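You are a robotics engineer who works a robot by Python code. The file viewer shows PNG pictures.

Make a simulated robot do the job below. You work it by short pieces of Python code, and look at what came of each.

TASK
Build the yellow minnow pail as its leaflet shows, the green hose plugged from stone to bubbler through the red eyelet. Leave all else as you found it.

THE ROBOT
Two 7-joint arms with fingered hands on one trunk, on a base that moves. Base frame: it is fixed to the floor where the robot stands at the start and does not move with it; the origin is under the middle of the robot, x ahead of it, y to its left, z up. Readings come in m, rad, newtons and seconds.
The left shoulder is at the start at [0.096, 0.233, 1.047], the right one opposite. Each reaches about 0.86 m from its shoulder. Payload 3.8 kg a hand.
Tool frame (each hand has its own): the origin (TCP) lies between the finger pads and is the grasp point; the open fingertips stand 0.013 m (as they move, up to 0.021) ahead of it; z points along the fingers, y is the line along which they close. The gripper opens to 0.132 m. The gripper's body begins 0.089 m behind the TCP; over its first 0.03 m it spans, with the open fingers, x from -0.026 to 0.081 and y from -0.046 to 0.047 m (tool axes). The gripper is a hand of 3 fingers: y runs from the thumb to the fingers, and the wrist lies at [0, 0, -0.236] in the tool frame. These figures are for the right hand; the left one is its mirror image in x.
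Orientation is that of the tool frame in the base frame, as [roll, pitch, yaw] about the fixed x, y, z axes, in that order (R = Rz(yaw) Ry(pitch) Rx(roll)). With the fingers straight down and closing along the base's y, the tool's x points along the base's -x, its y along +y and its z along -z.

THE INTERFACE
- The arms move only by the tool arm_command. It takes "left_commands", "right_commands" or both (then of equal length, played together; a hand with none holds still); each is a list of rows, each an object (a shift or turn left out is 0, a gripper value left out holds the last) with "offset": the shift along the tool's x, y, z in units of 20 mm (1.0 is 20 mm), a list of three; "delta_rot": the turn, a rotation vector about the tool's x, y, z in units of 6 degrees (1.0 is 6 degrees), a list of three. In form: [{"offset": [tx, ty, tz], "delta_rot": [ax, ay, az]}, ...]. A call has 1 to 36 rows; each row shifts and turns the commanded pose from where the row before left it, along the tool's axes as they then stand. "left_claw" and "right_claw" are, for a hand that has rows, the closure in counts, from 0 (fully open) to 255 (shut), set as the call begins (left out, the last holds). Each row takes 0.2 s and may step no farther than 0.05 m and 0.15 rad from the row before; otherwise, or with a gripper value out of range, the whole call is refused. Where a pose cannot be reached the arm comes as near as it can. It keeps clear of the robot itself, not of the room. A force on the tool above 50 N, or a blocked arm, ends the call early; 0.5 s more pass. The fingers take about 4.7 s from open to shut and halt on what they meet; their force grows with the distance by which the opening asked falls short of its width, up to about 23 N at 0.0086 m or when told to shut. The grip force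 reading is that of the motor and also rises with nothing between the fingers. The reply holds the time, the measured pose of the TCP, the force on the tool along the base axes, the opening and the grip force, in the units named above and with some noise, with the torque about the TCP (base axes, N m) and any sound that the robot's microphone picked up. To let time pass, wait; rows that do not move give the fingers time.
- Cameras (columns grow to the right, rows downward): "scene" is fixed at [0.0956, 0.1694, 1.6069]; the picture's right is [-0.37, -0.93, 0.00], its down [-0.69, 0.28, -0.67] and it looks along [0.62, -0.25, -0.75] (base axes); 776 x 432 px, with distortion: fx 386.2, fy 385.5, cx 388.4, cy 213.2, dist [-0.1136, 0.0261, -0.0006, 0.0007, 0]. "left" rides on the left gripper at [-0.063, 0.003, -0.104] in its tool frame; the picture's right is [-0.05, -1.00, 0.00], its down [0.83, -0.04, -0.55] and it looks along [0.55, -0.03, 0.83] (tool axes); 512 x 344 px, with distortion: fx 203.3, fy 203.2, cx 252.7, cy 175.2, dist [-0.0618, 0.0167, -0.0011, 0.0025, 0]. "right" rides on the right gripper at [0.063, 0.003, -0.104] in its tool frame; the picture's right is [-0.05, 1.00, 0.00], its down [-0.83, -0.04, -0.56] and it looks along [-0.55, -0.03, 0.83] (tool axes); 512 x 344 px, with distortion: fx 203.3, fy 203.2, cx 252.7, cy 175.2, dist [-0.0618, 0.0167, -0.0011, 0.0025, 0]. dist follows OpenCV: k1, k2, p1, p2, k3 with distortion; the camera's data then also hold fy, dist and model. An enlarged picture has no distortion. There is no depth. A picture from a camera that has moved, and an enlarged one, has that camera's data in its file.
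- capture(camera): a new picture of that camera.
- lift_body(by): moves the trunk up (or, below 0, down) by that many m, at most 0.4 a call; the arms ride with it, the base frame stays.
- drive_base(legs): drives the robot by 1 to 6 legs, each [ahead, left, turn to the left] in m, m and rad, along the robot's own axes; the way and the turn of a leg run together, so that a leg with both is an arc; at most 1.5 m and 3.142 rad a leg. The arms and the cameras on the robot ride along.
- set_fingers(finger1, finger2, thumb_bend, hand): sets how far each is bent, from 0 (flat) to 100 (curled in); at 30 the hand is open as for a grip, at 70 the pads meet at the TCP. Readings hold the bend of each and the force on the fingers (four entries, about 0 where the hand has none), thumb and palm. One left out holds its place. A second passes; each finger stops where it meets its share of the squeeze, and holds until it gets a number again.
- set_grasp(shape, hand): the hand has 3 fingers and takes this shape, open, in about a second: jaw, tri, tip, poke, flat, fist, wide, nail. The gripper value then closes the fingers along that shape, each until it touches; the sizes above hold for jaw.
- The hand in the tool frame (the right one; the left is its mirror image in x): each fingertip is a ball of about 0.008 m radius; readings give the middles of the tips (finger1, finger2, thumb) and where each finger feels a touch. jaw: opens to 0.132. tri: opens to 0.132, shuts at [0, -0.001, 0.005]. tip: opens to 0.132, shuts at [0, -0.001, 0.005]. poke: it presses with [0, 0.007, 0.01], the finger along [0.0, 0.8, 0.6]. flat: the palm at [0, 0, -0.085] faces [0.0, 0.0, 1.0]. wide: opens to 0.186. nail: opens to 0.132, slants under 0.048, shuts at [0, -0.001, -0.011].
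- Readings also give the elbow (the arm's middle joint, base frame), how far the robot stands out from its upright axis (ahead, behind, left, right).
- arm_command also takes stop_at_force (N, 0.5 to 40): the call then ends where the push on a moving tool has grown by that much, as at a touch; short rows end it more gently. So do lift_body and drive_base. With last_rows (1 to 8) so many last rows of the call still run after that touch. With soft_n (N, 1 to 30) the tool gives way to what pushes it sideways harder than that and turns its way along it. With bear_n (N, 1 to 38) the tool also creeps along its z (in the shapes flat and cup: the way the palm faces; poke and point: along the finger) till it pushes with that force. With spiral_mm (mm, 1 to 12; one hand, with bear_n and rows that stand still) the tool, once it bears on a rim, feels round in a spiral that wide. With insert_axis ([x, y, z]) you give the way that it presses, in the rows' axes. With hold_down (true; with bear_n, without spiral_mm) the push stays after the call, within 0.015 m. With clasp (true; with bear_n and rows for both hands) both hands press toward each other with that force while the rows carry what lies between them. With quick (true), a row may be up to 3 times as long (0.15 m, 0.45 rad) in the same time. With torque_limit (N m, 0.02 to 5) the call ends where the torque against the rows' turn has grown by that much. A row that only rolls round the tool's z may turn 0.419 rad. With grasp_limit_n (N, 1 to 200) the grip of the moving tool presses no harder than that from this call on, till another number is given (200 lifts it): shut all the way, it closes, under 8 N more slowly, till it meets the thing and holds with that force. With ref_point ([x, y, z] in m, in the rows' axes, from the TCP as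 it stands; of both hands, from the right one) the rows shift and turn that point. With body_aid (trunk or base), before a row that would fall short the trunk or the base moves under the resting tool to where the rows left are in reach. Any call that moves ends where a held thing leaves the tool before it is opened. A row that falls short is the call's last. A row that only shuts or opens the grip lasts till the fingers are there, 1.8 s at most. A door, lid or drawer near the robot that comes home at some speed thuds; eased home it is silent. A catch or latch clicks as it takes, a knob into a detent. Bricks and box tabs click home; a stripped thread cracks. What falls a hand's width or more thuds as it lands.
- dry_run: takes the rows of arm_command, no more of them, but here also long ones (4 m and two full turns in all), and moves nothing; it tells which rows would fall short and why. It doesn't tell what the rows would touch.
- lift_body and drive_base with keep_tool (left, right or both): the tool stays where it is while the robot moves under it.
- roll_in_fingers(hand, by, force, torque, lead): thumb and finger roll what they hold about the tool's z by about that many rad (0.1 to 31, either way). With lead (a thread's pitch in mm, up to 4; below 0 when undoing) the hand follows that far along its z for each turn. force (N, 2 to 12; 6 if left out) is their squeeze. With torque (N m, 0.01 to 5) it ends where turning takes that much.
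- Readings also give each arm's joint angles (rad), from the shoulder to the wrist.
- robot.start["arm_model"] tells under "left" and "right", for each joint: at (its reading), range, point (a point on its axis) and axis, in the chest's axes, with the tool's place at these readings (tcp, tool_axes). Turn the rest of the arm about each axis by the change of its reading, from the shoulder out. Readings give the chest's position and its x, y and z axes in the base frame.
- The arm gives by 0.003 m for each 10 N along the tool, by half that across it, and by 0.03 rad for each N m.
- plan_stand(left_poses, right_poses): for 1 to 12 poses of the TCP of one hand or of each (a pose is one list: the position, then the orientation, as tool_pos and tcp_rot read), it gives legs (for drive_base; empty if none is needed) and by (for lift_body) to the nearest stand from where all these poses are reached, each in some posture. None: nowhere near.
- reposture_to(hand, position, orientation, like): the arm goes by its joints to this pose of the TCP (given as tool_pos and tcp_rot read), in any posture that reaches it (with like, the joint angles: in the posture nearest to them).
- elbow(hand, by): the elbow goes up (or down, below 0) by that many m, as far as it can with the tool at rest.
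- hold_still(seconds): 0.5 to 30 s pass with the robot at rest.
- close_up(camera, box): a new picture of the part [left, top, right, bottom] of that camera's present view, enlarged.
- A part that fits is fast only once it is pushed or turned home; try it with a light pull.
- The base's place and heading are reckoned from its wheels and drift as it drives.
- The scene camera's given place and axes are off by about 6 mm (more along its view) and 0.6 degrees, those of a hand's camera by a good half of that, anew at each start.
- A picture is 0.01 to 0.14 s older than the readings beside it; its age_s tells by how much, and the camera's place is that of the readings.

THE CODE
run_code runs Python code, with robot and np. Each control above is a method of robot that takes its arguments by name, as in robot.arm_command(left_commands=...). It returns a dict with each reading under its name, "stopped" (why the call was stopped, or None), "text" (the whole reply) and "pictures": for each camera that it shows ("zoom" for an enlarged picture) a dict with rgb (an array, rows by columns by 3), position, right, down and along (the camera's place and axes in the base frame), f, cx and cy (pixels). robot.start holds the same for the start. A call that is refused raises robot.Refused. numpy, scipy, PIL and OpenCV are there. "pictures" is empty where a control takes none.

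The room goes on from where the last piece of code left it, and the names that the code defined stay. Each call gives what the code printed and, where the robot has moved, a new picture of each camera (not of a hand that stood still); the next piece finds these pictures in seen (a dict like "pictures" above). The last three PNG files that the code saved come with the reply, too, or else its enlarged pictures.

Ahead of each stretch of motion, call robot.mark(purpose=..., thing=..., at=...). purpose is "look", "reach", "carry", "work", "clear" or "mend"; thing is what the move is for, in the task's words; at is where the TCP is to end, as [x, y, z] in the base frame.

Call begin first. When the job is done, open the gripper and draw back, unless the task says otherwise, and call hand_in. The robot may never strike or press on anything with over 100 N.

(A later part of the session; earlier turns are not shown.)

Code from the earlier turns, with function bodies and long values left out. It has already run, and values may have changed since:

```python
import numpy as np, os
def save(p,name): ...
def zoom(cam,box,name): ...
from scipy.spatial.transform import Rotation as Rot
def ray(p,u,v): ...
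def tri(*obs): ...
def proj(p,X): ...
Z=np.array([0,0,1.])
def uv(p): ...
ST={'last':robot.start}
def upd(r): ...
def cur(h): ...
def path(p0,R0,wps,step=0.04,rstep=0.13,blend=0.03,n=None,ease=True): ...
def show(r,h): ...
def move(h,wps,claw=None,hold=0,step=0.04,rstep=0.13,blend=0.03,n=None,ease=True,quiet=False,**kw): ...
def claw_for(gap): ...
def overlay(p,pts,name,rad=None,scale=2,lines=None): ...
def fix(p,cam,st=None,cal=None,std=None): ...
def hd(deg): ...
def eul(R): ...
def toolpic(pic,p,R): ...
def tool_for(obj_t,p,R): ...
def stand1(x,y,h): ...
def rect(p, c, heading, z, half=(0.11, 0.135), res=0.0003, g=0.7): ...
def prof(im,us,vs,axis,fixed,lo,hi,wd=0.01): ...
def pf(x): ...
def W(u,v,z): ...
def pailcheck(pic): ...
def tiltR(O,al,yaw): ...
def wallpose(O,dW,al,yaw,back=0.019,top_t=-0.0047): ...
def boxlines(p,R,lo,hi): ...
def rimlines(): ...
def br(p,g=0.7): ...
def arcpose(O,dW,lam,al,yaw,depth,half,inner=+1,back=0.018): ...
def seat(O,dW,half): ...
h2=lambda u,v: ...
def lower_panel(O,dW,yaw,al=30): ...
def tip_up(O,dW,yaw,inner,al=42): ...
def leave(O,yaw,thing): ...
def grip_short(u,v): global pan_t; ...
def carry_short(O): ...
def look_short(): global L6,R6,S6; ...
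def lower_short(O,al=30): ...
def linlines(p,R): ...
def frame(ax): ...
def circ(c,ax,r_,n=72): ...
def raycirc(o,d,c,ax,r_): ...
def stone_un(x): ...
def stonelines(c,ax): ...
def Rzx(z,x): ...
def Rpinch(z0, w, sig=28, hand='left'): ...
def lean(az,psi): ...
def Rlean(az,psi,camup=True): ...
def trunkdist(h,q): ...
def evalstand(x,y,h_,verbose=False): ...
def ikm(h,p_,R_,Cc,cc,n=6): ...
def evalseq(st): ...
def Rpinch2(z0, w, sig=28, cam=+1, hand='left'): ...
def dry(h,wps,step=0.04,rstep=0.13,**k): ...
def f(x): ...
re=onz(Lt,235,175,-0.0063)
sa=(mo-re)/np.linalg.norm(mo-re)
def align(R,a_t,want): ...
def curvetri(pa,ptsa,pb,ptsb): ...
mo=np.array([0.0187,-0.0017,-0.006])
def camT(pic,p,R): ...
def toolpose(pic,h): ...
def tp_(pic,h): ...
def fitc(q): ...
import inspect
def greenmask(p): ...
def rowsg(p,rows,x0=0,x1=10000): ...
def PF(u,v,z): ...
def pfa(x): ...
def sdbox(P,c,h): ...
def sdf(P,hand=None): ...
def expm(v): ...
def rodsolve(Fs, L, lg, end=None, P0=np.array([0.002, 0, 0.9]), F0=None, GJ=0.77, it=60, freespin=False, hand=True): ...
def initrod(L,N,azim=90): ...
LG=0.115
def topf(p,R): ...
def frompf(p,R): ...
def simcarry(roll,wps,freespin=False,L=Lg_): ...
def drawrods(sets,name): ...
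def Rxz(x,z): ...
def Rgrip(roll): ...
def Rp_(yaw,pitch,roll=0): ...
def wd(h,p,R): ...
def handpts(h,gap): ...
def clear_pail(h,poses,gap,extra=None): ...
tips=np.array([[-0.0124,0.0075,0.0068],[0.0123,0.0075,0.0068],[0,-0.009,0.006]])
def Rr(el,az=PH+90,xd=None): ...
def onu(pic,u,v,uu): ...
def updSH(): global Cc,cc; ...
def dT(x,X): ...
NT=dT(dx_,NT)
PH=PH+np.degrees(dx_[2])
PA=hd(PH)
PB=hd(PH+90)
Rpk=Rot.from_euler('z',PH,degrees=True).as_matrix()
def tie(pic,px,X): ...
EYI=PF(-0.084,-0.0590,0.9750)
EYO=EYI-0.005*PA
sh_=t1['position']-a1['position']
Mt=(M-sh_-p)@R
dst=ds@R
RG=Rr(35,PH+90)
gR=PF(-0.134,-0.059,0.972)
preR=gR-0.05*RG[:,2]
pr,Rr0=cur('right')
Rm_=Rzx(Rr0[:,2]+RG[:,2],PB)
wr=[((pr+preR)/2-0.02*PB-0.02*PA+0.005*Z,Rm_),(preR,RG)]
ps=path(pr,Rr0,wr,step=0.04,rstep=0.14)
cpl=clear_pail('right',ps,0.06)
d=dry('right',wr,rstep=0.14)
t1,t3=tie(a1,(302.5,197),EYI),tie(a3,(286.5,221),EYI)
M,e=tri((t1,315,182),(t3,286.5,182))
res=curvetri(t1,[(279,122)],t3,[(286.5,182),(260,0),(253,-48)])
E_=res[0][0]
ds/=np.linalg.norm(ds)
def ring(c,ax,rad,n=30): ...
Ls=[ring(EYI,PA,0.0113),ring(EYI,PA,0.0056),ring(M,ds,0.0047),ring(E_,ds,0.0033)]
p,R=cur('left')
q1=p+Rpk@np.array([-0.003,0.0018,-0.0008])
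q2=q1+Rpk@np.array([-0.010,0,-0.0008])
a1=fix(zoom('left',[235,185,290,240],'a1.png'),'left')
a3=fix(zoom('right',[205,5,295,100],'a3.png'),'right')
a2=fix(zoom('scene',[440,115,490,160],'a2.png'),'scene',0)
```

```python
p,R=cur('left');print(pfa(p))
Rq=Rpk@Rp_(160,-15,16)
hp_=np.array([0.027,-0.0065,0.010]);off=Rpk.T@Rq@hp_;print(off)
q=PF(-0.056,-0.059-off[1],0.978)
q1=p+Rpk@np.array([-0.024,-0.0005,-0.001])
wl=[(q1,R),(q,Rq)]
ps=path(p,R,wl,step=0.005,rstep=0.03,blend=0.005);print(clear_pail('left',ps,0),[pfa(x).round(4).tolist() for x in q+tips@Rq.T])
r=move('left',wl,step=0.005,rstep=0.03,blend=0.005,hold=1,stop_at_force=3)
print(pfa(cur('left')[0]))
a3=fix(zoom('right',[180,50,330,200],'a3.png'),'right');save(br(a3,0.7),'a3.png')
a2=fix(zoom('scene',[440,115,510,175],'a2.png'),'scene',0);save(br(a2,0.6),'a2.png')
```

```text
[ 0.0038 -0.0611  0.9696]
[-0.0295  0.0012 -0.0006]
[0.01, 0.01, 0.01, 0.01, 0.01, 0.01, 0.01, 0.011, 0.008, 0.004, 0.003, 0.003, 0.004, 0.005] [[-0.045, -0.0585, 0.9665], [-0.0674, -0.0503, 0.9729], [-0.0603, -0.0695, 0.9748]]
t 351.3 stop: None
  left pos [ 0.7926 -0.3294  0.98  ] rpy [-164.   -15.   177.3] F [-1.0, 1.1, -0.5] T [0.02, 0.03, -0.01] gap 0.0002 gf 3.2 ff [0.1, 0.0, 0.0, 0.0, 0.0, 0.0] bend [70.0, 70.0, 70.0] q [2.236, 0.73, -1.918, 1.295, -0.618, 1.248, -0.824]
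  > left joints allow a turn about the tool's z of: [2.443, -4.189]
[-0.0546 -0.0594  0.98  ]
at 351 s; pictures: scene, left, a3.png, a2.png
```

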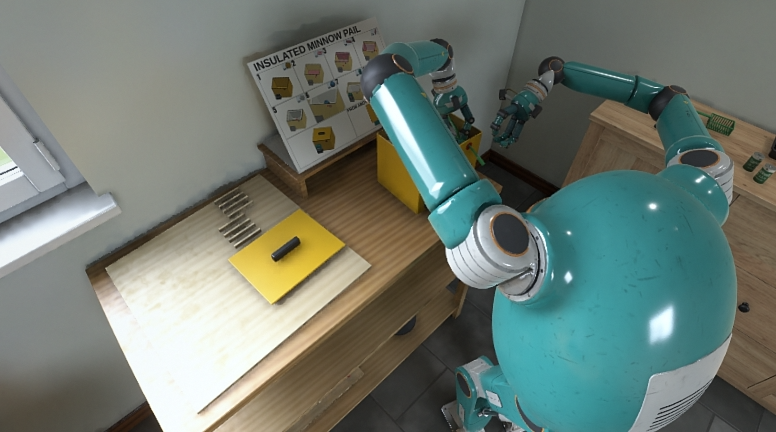

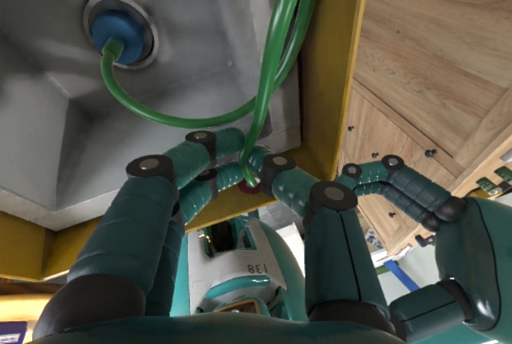

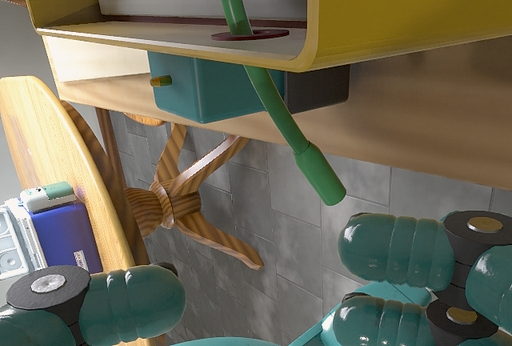

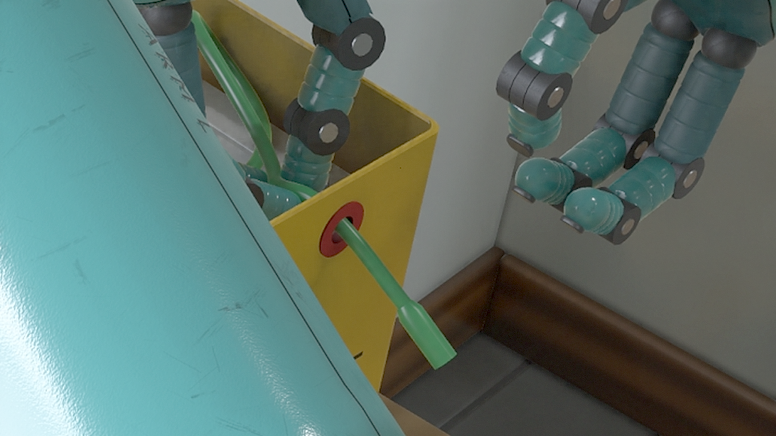

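```python
Er=tri((a3,249,34),(tie(a2,(341,229),EYO)|{'position':tie(a2,(341,229),EYO)['position']+0.005*PA},341,229));print(pfa(Er[0]),Er[1])
t3,t2=tie(a3,(249,34),EYI),tie(a2,(341,229),EYO);shR=t3['position']-a3['position'];print('shR',Rpk.T@shR,Rpk.T@(t2['position']-a2['position']))
M,e=tri((t3,335,198),(t2,444,359));E_,e2_=tri((t3,301,149),(t2,402,304));ds=M-E_;print(pfa(M),pfa(E_),e,e2_,np.linalg.norm(ds));ds/=np.linalg.norm(ds);print(Rpk.T@ds)
a4=fix(zoom('right',[250,80,300,122],'a4.png'),'right');t4=dict(a4);t4['position']=a4['position']+shR
overlay(br(t4),[M,E_],'a4.png',scale=2,lines=[ring(M,ds,0.0047),ring(E_,ds,0.0036)])
a5=fix(zoom('left',[60,0,190,100],'a5.png'),'left')
overlay(br(a5),[PF(0,0,z) for z in(0.84,0.85,0.86,0.873,0.90)],'a5.png',scale=1)
```

```text
[-0.0816 -0.0618  0.9725] [0.0004, 0.0004]
shR [-0.0027  0.0018  0.003 ] [0.0007 0.0004 0.0002]
[-0.1417 -0.0658  0.9433] [-0.1205 -0.0624  0.9577] [0.0004, 0.0004] [0.0004, 0.0004] 0.02577563555010835
[-0.8194 -0.1343 -0.5573]
at 352 s; pictures: a4.png, a5.png
```

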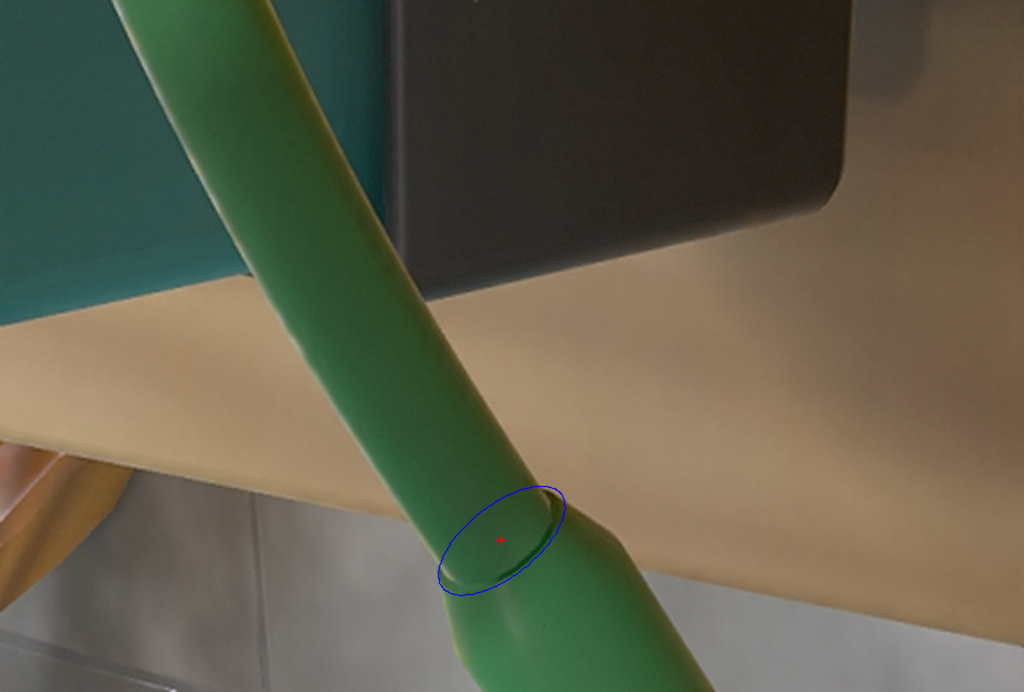

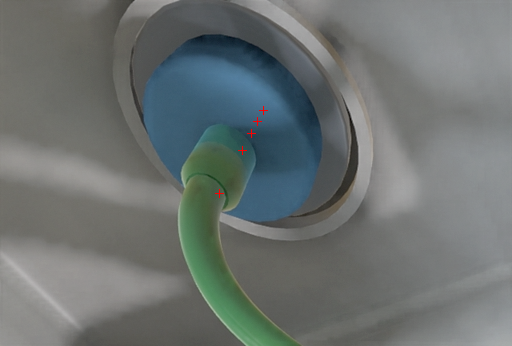

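```python
src=inspect.getsource(rodsolve).replace('def rodsolve(','def rodsolve2(')
src=src.replace("dd=sdf(P,hh)-0.0033;","dd=sdf(P,hh)-0.0033;dd0=dd.copy();near=np.linalg.norm(P-EYp,axis=1)<0.016;dd=np.where(near,0.01,dd);")
src=src.replace("-0.0033-dd)/1e-5","-0.0033-dd0)/1e-5")
src=src.replace("        r=np.concatenate(rs);","        Pm=(P[1:]+P[:-1])/2;ie=np.argmin(np.linalg.norm(Pm-EYp,axis=1));te=T[ie+1];fe=(EYp-P[ie])@te/l;Xe=P[ie]+fe*l*te;rs.append(3000*(Xe-EYp))\n        r=np.concatenate(rs);")
src=src.replace("        J=np.concatenate(Js);","        Js.append(3000*(np.eye(3)-np.outer(te,te))@((1-fe)*JP[ie]+fe*JP[ie+1]))\n        J=np.concatenate(Js);")
exec(src)
EYp=np.array([-0.0865,-0.059,0.974])
hist=[(np.array([0,0.195,1.01]),Rp_(122,30,12)),(np.array([0.01,0.09,1.055]),Rp_(145,3,18)),(np.array([0.025,-0.03,1.03]),Rp_(160,-3,20)),(np.array([0.02,-0.06,0.97]),Rp_(160,-10,20)),(np.array([-0.055,-0.06,0.976]),Rp_(170,5,16))]
o=simcarry(5,hist,L=0.316);P,E,om,q,Q,Fs,F0=o[-1];print('twist now',om[5,0]*0.316)
dsp=Rpk.T@ds;Ep=pfa(E_)
ext=[align(Q,np.array([1.,0,0]),(lambda v:v/np.linalg.norm(v))((1-f)*Q[:,0]+f*dsp)) for f in np.linspace(0.1,1,7)]
Fs2=np.concatenate([Fs,ext]);L2_=0.316/32*39
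Fs2,P,E,om=rodsolve2(Fs2,L2_,LG,end=(Ep,ext[-1]),F0=F0,hand=False,it=100)
sets=[]
NTp=pfa(NT)
for el in(0,30,60):
    zt_=np.cos(np.radians(el))*np.array([0,1.,0])+np.sin(np.radians(el))*np.array([0.55,0,-0.83]);RGp=Rxz(-dsp,zt_);rel=RGp.T@ext[-1]
    wps=[(np.array([-0.17,-0.06,0.97]),Rxz(np.array([1,0,0.3]),np.array([0,1,-0.3]))),(np.array([-0.30,-0.04,0.99]),Rxz(np.array([1,-0.1,0.3]),np.array([0.2,1,-0.2]))),(np.array([-0.22,0.05,1.01]),Rxz(np.array([0.5,-0.5,1]),np.array([0.6,0.8,0]))),(NTp+[0,0,0.045],Rzx(hd(45),Z)),(NTp+[0,0,0.016],Rzx(hd(45),Z))]
    F=Fs2;out=[]
    for q,Q in path(Ep,RGp,wps,step=0.008,rstep=0.05):
        F,P,E,om=rodsolve2(F,L2_,LG,end=(q,Q@rel),F0=F0,hand=False,it=25);out.append((P,E,om))
    ie=np.argmin(np.linalg.norm(P-EYp,axis=1))
    print(el,'twist',om[5,0]*L2_,'inside',(ie+1)*L2_/39,'max z in',P[:ie,2].max(),'k stone',max(np.linalg.norm(x[2][1,1:]) for x in out));sets.append(out)
drawrods(sets,'rods.png')
```

```text
twist now 2.370234715073067
0 twist 0.35476155684075517 inside 0.13825 max z in 0.9697558837729436 k stone 22.124335309613453
30 twist -0.15738146197710726 inside 0.13825 max z in 0.9697289687614022 k stone 21.971601592796322
60 twist -0.666894257898288 inside 0.13825 max z in 0.9696945274230273 k stone 21.816008019139513
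at 352 s; pictures: rods.png
```

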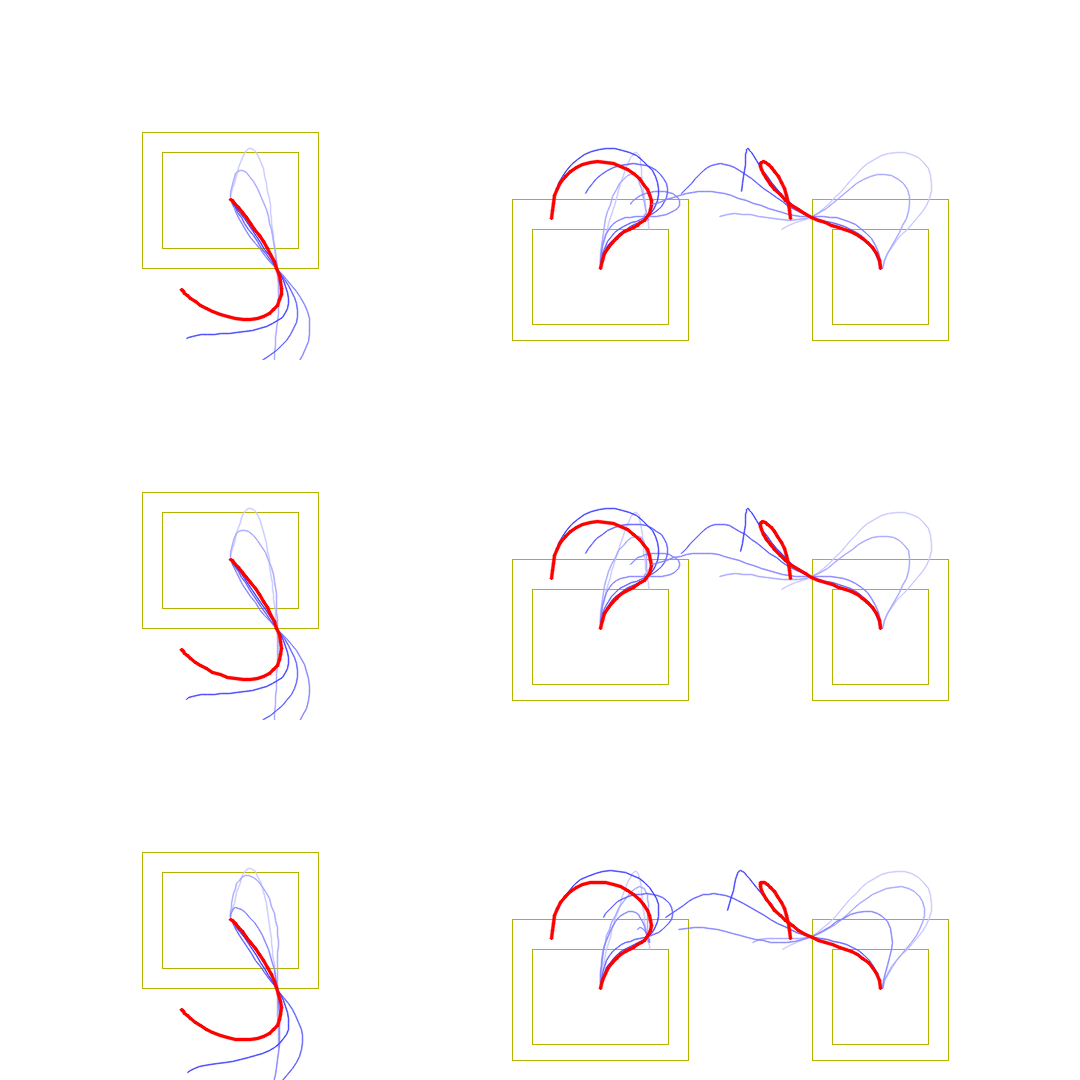

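```python
Rt_=tp_(robot.capture(camera='right')['pictures']['right'],'right')
def onx(pic,u,v,x):
    o,d=ray(pic,u,v);return o+d*(x-o[0])/d[0]
kn=[onx(Rt_,353,146,0.0215),onx(Rt_,434,183,0.023),onx(Rt_,163,172,0.0095),onx(Rt_,102,216,0.011)];print(kn,ST['last']['right_fingertips'])
_hp=handpts
def handpts(h,gap):
    H=_hp(h,gap)
    if h=='right' and ST['last']['right_shape']=='nail':
        d=(gap-0.036)/2;P=[]
        for x in(0.012,-0.012):P+=[(x,0.026+d,-0.011,0.008),(x,0.02+d,-0.002,0.005),(x,kn[0][1]+d,kn[0][2],0.012),(x,kn[1][1]+d/2,kn[1][2],0.014)]
        P+=[(0,-0.026-d,-0.011,0.008),(0,-0.02-d,-0.002,0.005),(0,kn[2][1]-d,kn[2][2],0.012),(0,kn[3][1]-d/2,kn[3][2],0.014)]
        H=np.concatenate([P,H[[4,9,14]],H[15:]])
    return H
Mr=M-shR;pr,Rr0=cur('right')
for el in(45,55,65):
    zt_=np.cos(np.radians(el))*np.array([0,1.,0])+np.sin(np.radians(el))*np.array([0.55,0,-0.83]);RG=Rpk@Rxz(-dsp,zt_)
    gR=Mr-RG@np.array([-0.0207,-0.001,-0.006]);print(el,pfa(gR),clear_pail('right',[(gR,RG)],0.028),wd('right',gR,RG))
el=60;zt_=np.cos(np.radians(el))*np.array([0,1.,0])+np.sin(np.radians(el))*np.array([0.55,0,-0.83]);RG=Rpk@Rxz(-dsp,zt_)
gR=Mr-RG@np.array([-0.0207,-0.001,-0.006])
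wr=[(gR-0.04*RG[:,2],RG),(gR-0.018*RG[:,2],RG)]
print(clear_pail('right',path(pr,Rr0,wr,step=0.015,rstep=0.1,blend=0.008),0.03))
d=dry('right',wr+[(gR,RG)])
if 'every row' in d['text']:
    robot.mark(purpose='reach',thing='green hose',at=[float(x) for x in gR])
    r=move('right',wr,step=0.015,rstep=0.1,blend=0.008,claw=claw_for(0.028))
    b3=zoom('right',[190,90,320,200],'b3.png');save(br(b3),'b3.png')
    b2=fix(zoom('scene',[450,120,520,180],'b2.png'),'scene',0);save(br(b2,0.6),'b2.png')
```

```text
[array([ 0.0215,  0.0456, -0.0222]), array([ 0.023 ,  0.0587, -0.0542]), array([ 0.0095, -0.0472, -0.0183]), array([ 0.011 , -0.059 , -0.0514])] [[0.0119, 0.0266, -0.0108], [-0.0124, 0.0261, -0.0104], [-0.0001, -0.0265, -0.0114]]
45 [-0.1197 -0.0614  0.9475] [-0.007] 0.376
55 [-0.1193 -0.0623  0.9471] [-0.003] 0.352
65 [-0.1189 -0.0632  0.9469] [0.001] 0.333
[0.022, 0.021, 0.02, 0.02, 0.02, 0.021, 0.021, 0.02, 0.018, 0.011, 0.007]
every row is in reach
right fingertips at the last pose, as now bent (base frame): [[0.753, -0.373, 0.952], [0.735, -0.382, 0.939], [0.711, -0.34, 0.965]]
t 354.2 stop: None
  right pos [ 0.7277 -0.3633  0.9596] rpy [-155.3  -33.5   26.9] F [-0.1, 0.0, -0.2] T [0.0, -0.01, -0.01] gap 0.0269 gf 0.0 ff [0.1, 0.0, 0.0, 0.0, 0.1, 0.0] bend [67.0, 67.0, 50.0] q [1.611, 1.161, -1.206, 2.194, 1.4, -0.826, 2.4]
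  > right joints allow a turn about the tool's z of: [0.524, -5.411]
at 354 s; pictures: scene, right, b3.png, b2.png
```

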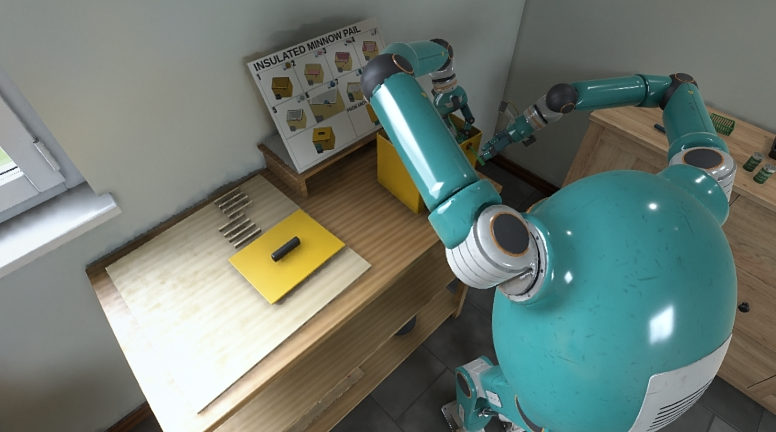

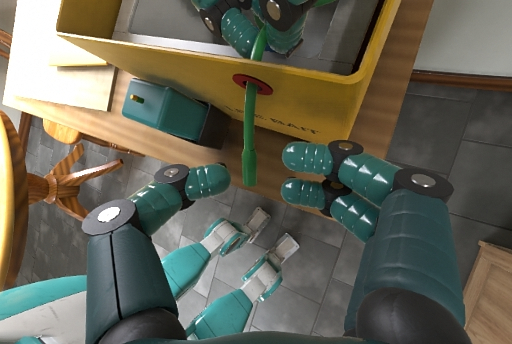

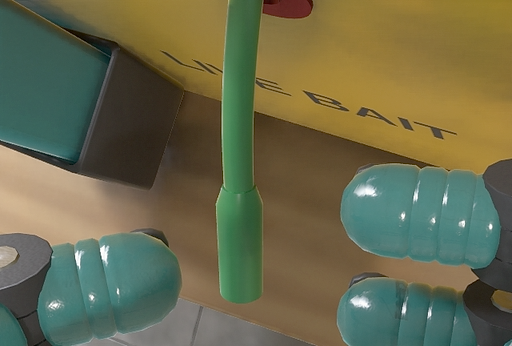

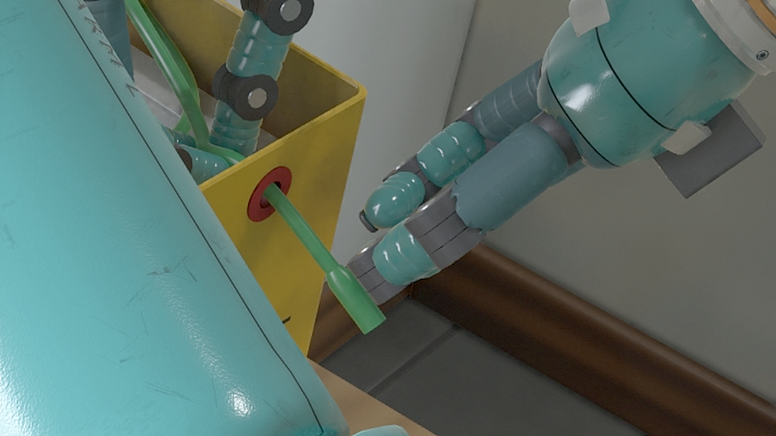

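```python
pr,Rr0=cur('right');pp_,RR_=toolpose(b3,'right');print(pr,pp_)
ft=np.array([[0.0122,0.0215,-0.0108],[-0.0122,0.0215,-0.0108],[0,-0.022,-0.0113]]);print(ST['last']['right_fingertips'])
b3f=fix(b3,'right')
t2=tie(b2,(386,208),pp_+RR_@ft[0]);print(t2['position']-b2['position'],proj(t2,pp_+ft@RR_.T))
M,e=tri((b3f,240.5,291),(t2,374,324));E_,e2_=tri((b3f,238,184),(t2,335,271));print('scene',(M-pp_)@RR_,(E_-pp_)@RR_,e,e2_)
M2,e=tri((b3f,240.5,291),(a3,335,198));E2,e2_=tri((b3f,238,184),(a3,301,149));print('own',(M2-pp_)@RR_,(E2-pp_)@RR_,e,e2_)
Rf=fix(robot.capture(camera='right')['pictures']['right'],'right')
print('eye',pfa(tri((Rf,252,84),(t2,270,194))[0]))
overlay(br(tp_(b3,'right')),ft,'o1.png',rad=0.008,scale=2,lines=[ring((M-pp_)@RR_,np.array([1.,0,0]),0.0047),ring((E_-pp_)@RR_,np.array([1.,0,0]),0.0036)])
overlay(br(t2),pp_+ft@RR_.T,'o2.png',rad=0.008,scale=2)
```

```text
[ 0.7277 -0.3633  0.9596] [ 0.7281 -0.3632  0.958 ]
[[0.0117, 0.0221, -0.0104], [-0.012, 0.0217, -0.0097], [0.0001, -0.0227, -0.0124]]
[ 0.0027  0.0034 -0.0002] [[385.8621 207.9247]
 [425.8375 259.079 ]
 [382.9224 263.723 ]]
scene [-0.0188 -0.0043  0.0106] [ 0.0066 -0.0032  0.0108] [0.001, 0.001] [0.0, 0.0]
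own [-0.0214 -0.0042  0.0121] [ 0.0063 -0.003   0.0103] [0.0002, 0.0002] [0.0005, 0.0005]
eye [-0.0842 -0.0602  0.9718]
at 354 s; pictures: o1.png, o2.png
```

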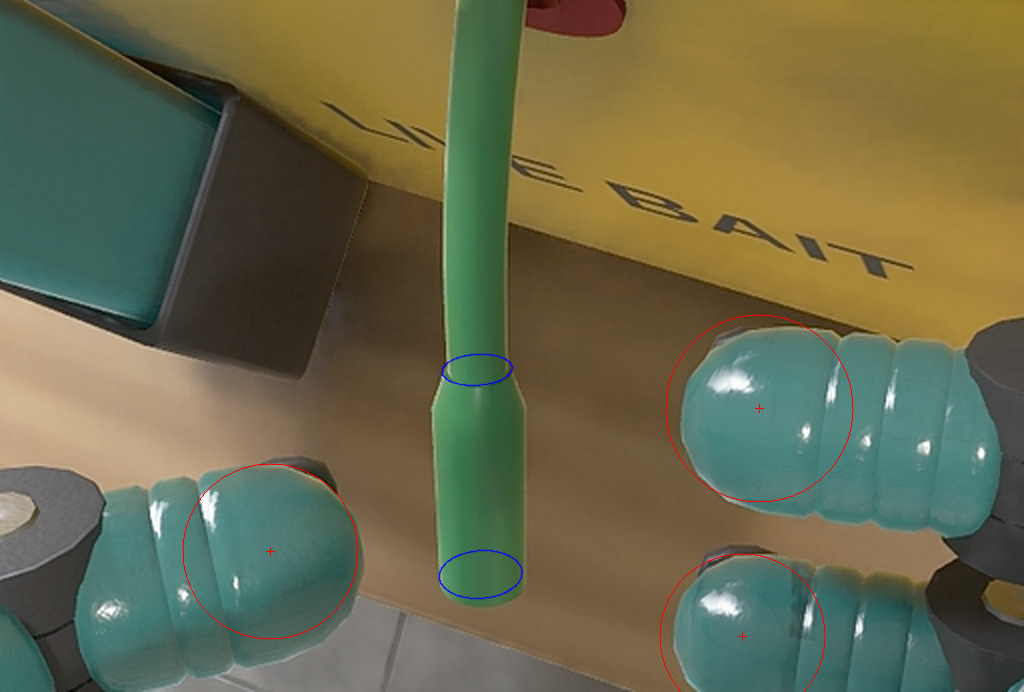

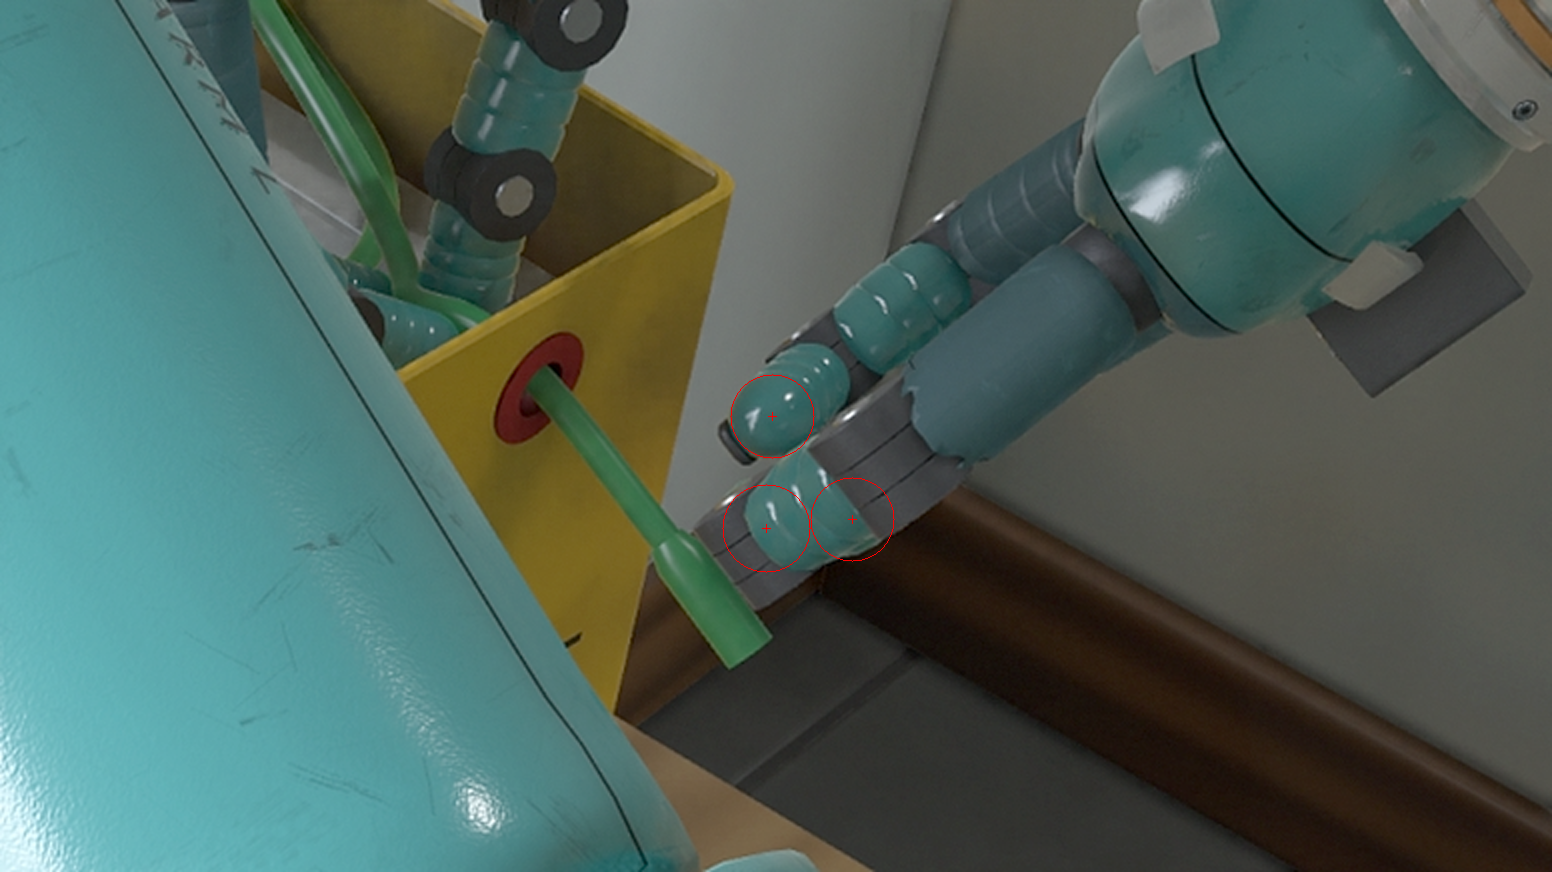

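```python
pr,Rr0=cur('right')
gq=pr+Rr0@np.array([0.0007,-0.0037,0.0168])
r=move('right',[(gq,Rr0)],n=5,claw=claw_for(0.020),stop_at_force=3)
b3=zoom('right',[200,110,310,205],'b3.png')
b2=fix(zoom('scene',[455,130,505,175],'b2.png'),'scene',0);save(br(b2,0.6),'b2.png')
overlay(br(tp_(b3,'right')),[],'b3.png',scale=2,lines=[ring(np.array([-0.0213,-0.0005,-0.006]),np.array([1.,0,0]),0.0047),ring(np.array([0.0057,-0.0005,-0.006]),np.array([1.,0,0]),0.0036)])
print((cur('right')[0]-pr)@Rr0,(toolpose(b3,'right')[0]-pp_)@Rr0)
```

```text
t 355.6 stop: None
  right pos [ 0.7289 -0.3491  0.9479] rpy [-155.3  -33.5   26.8] F [1.2, 0.4, -0.4] T [-0.01, -0.02, 0.02] gap 0.0204 gf 0.1 ff [0.0, 0.0, 0.1, 0.1, 0.1, 0.1] bend [70.0, 70.0, 54.0] q [1.6, 1.108, -1.22, 2.175, 1.342, -0.829, 2.436]
  > right joints allow a turn about the tool's z of: [0.524, -6.283]
[-0.0002 -0.0052  0.0177] [ 0.0004 -0.0044  0.0155]
at 356 s; pictures: scene, right, b2.png, b3.png
```

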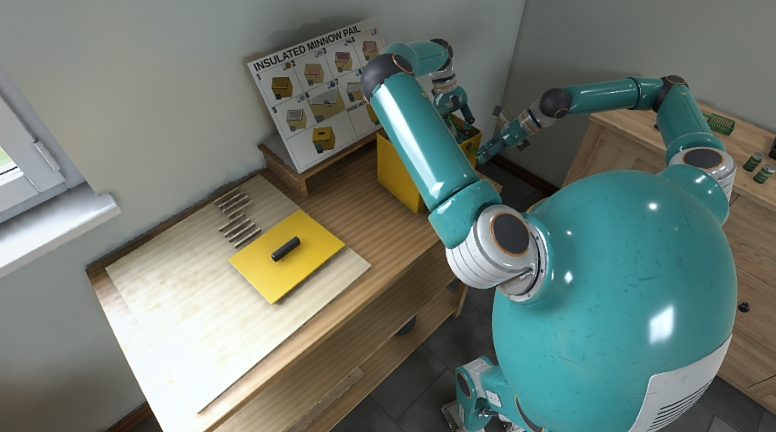

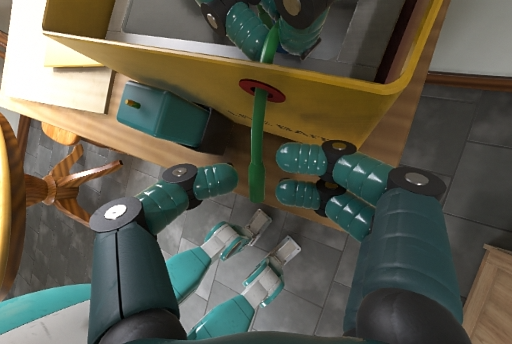

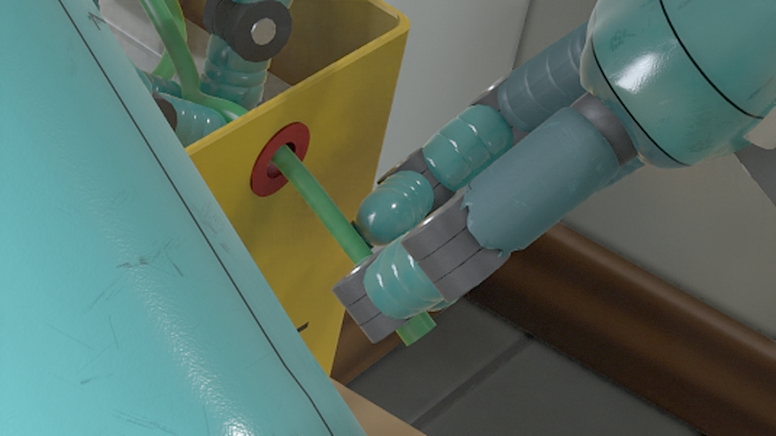

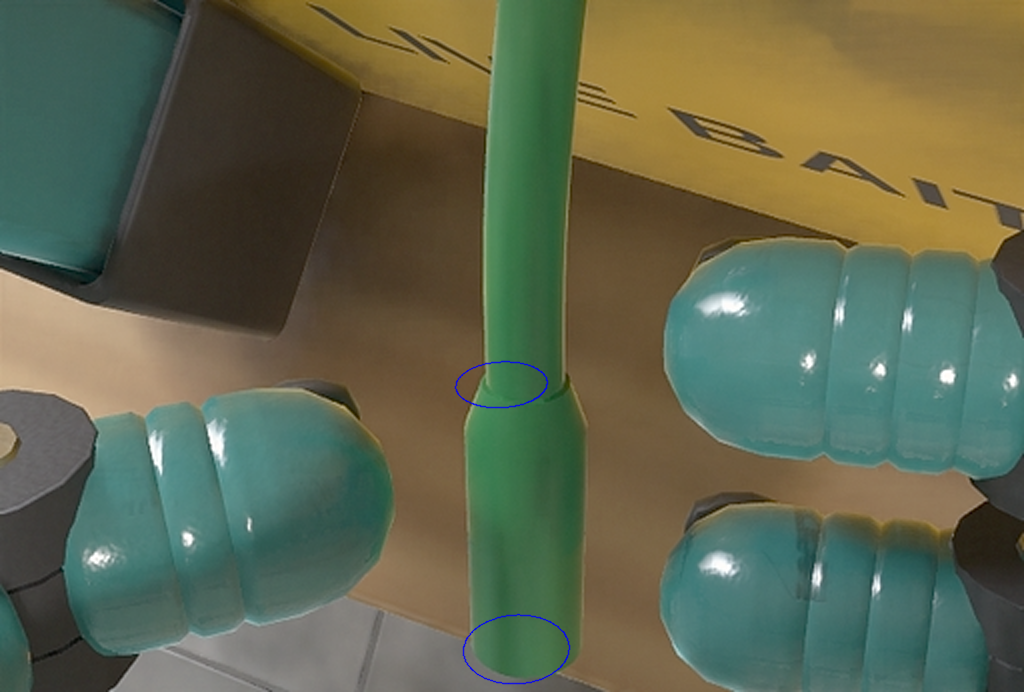

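```python
pr,Rr0=cur('right')
r=move('right',[(pr+Rr0@np.array([0,0.0008,0.0012]),Rr0)],n=1,claw=255,hold=3,grasp_limit_n=10)
print(ST['last']['right_fingertips'])
b3=zoom('right',[210,125,300,210],'b3.png')
b2=fix(zoom('scene',[455,130,505,175],'b2.png'),'scene',0);save(br(b2,0.6),'b2.png')
overlay(br(tp_(b3,'right')),[],'b3.png',scale=2,lines=[ring(np.array([-0.0213,-0.0005,-0.006]),np.array([1.,0,0]),0.0047),ring(np.array([0.0057,-0.0005,-0.006]),np.array([1.,0,0]),0.0036)])
```

```text
t 356.9 stop: None
  right pos [ 0.729  -0.3491  0.9479] rpy [-155.3  -33.5   26.8] F [0.2, 0.1, 0.0] T [0.0, 0.01, -0.02] gap 0.0008 gf 0.0 ff [0.3, 0.2, 0.0, 0.0, 1.1, 0.1] bend [75.0, 74.0, 59.0] q [1.6, 1.108, -1.218, 2.175, 1.342, -0.829, 2.436]
  > right_touch: [-, -, [0.0009, -0.005, -0.0055]]
  > right joints allow a turn about the tool's z of: [0.524, -6.283]
[[0.0118, 0.005, -0.01], [-0.0116, 0.0089, -0.0109], [-0.0006, -0.0123, -0.0116]]
at 357 s; pictures: scene, right, b2.png, b3.png
```

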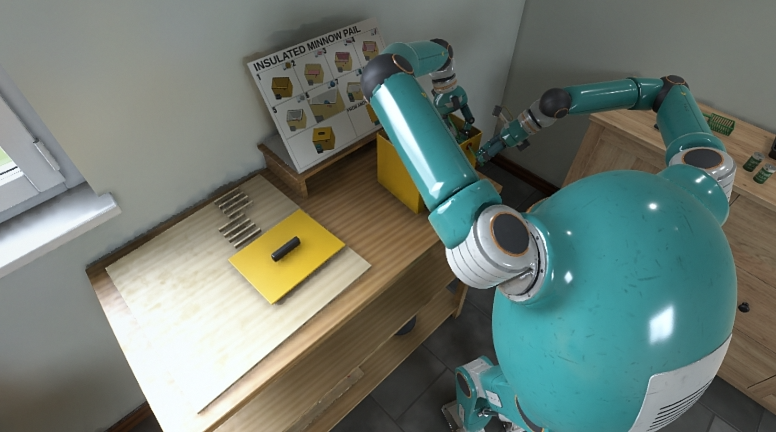

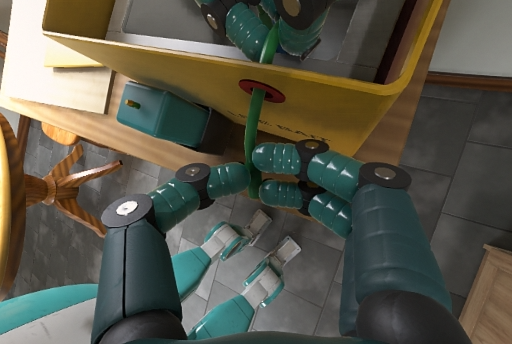

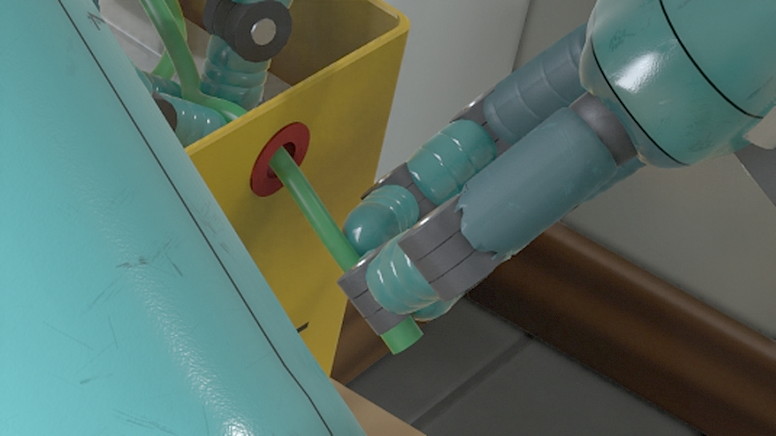

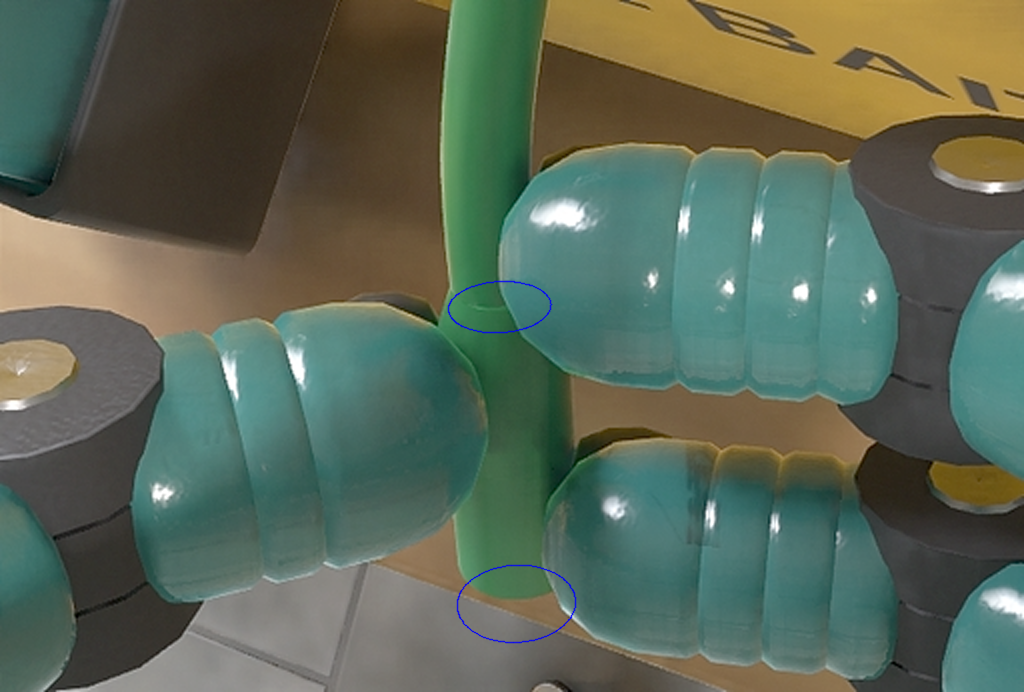

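```python
r=upd(robot.hold_still(seconds=0.6));show(r,'right')
print(ST['last']['right_fingertips'])
b3=zoom('right',[210,125,300,210],'b3.png')
b2=fix(zoom('scene',[468,145,496,170],'b2.png'),'scene',0);save(br(b2,0.6),'b2.png')
overlay(br(tp_(b3,'right')),[],'b3.png',scale=2,lines=[ring(np.array([-0.0213,-0.0005,-0.006]),np.array([1.,0,0]),0.0047),ring(np.array([0.0057,-0.0005,-0.006]),np.array([1.,0,0]),0.0036)])
```

```text
t 357.5 stop: None
  right pos [ 0.7292 -0.3505  0.9471] rpy [-155.3  -33.5   26.8] F [0.6, 0.6, 0.1] T [0.03, 0.02, 0.02] gap 0.0 gf 4.6 ff [0.1, 1.8, 0.0, 0.0, 4.4, 0.0] bend [75.0, 74.0, 59.0] q [1.599, 1.107, -1.22, 2.173, 1.342, -0.827, 2.435]
  > right_touch: [-, [-0.0133, 0.0035, -0.0037], [0.0024, -0.006, -0.0025]]
[[0.012, 0.0055, -0.0098], [-0.0128, 0.0084, -0.0111], [-0.0006, -0.0123, -0.0116]]
at 358 s; pictures: scene, b2.png, b3.png
```

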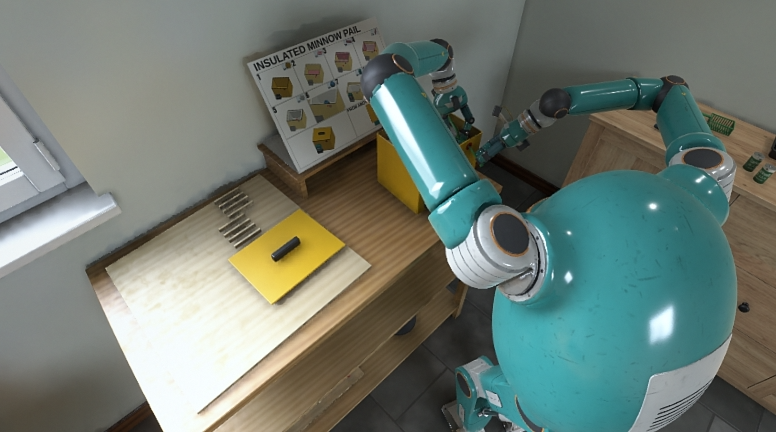

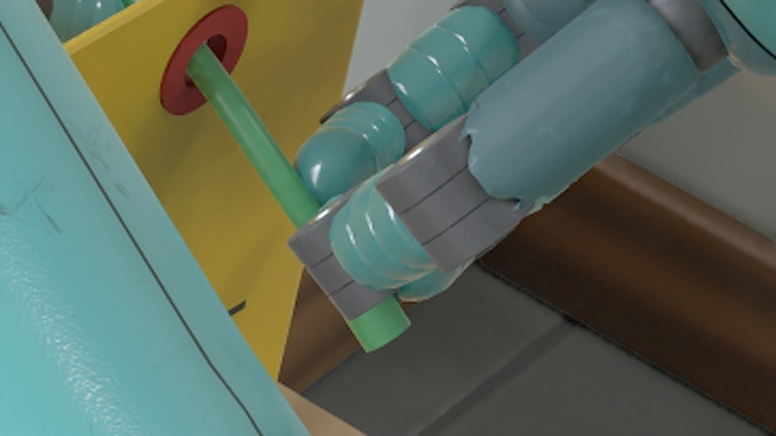

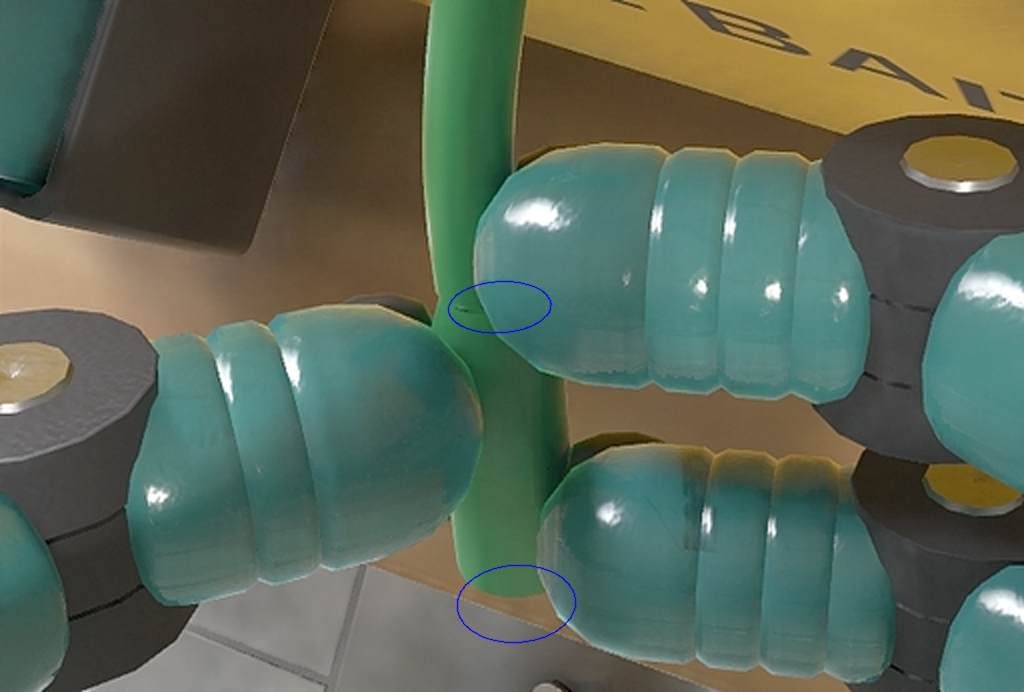

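```python
r=upd(robot.hold_still(seconds=0.6));show(r,'right')
print(ST['last']['right_fingertips'])
b3=zoom('right',[210,125,300,210],'b3.png')
b2=fix(zoom('scene',[468,145,496,170],'b2.png'),'scene',0);save(br(b2,0.6),'b2.png')
overlay(br(tp_(b3,'right')),[],'b3.png',scale=2,lines=[ring(np.array([-0.0213,-0.0005,-0.006]),np.array([1.,0,0]),0.0047),ring(np.array([0.0057,-0.0005,-0.006]),np.array([1.,0,0]),0.0036)])
```

```text
t 358.1 stop: None
  right pos [ 0.7293 -0.3504  0.9473] rpy [-155.3  -33.5   26.8] F [0.2, 0.4, -0.2] T [-0.03, 0.02, 0.0] gap 0.0 gf 4.7 ff [0.0, 2.1, 0.0, 0.0, 4.6, 0.0] bend [75.0, 74.0, 59.0] q [1.599, 1.107, -1.22, 2.173, 1.342, -0.827, 2.435]
  > right_touch: [-, [-0.0142, 0.0031, -0.0035], [0.0013, -0.0064, -0.0034]]
[[0.012, 0.0055, -0.0098], [-0.0128, 0.0084, -0.0111], [-0.0006, -0.0123, -0.0116]]
at 358 s; pictures: scene, b2.png, b3.png
```

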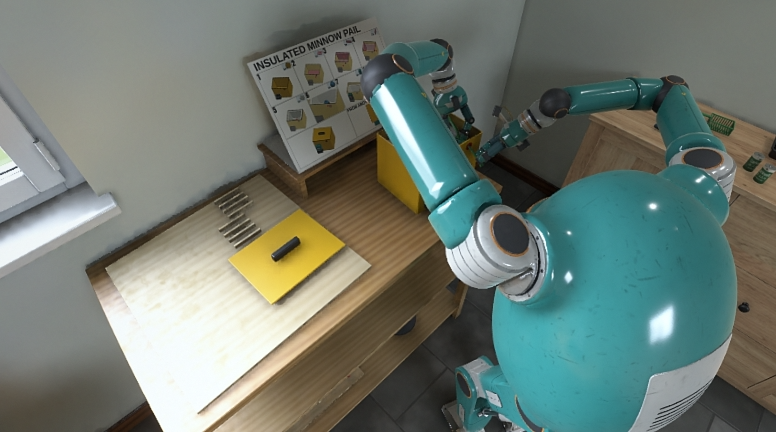

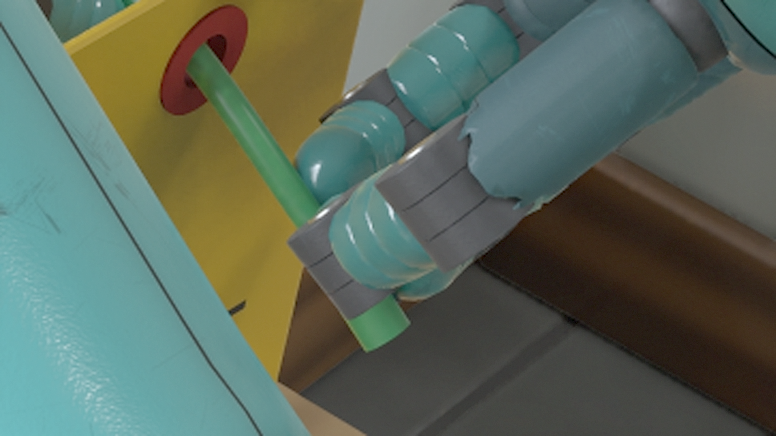

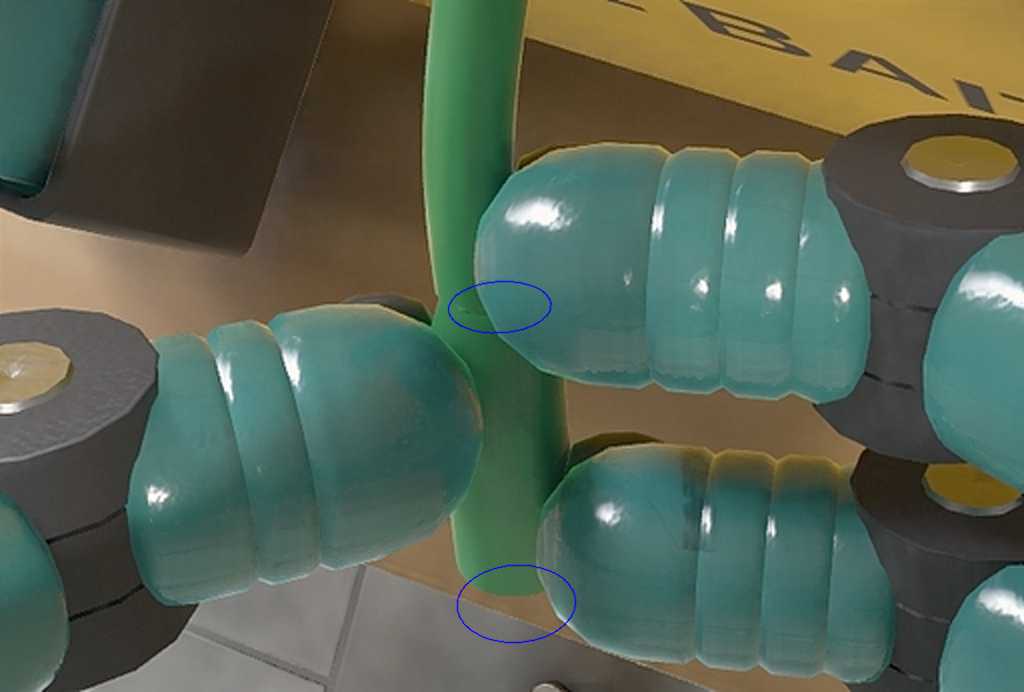

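```python
pp_,RR_=toolpose(b3,'right');b3f=fix(b3,'right');ft=np.array([[0.012,0.0048,-0.0102],[-0.0122,0.0085,-0.011],[0,-0.0123,-0.0116]])
b3t=tp_(b3,'right');print(proj(b3t,ft)*2)
t3=tie(b3f,(592/2,266/2),pp_+RR_@ft[0]);print((t3['position']-b3f['position'])@RR_)
t2=tie(b2,(343,165),pp_+RR_@ft[0]);print(t2['position']-b2['position'])
M,e=tri((t3,507/2,559/2),(t2,388,339));print((M-pp_)@RR_,e)
for X,e in curvetri(t2,[(205,62),(255,140),(300,208)],t3,[(480/2,-100),(477/2,0),(469/2,80),(480/2,150),(500/2,220),(507/2,280)]): print((X-pp_)@RR_,e)
overlay(br(t2,0.6),pp_+ft@RR_.T,'o2.png',rad=0.008,scale=2)
print(mo,re,sa)
```

```text
[[574.7413 250.9526]
 [633.2055 546.1749]
 [332.6728 424.6186]]
[ 0.0009 -0.0011  0.0005]
[ 0.0027  0.0045 -0.0011]
[-0.0198 -0.0023  0.0006] [0.0009, 0.0009]
[ 0.042  -0.0011 -0.004 ] [0.0016, 0.0016]
[ 0.0262 -0.0021 -0.0023] [0.0, 0.0]
[ 0.0109 -0.0031 -0.0013] [0.0, 0.0]
[ 0.0187 -0.0017 -0.006 ] [-0.0096 -0.0004 -0.0063] [ 0.9973 -0.074   0.    ]
at 358 s; pictures: o2.png
```

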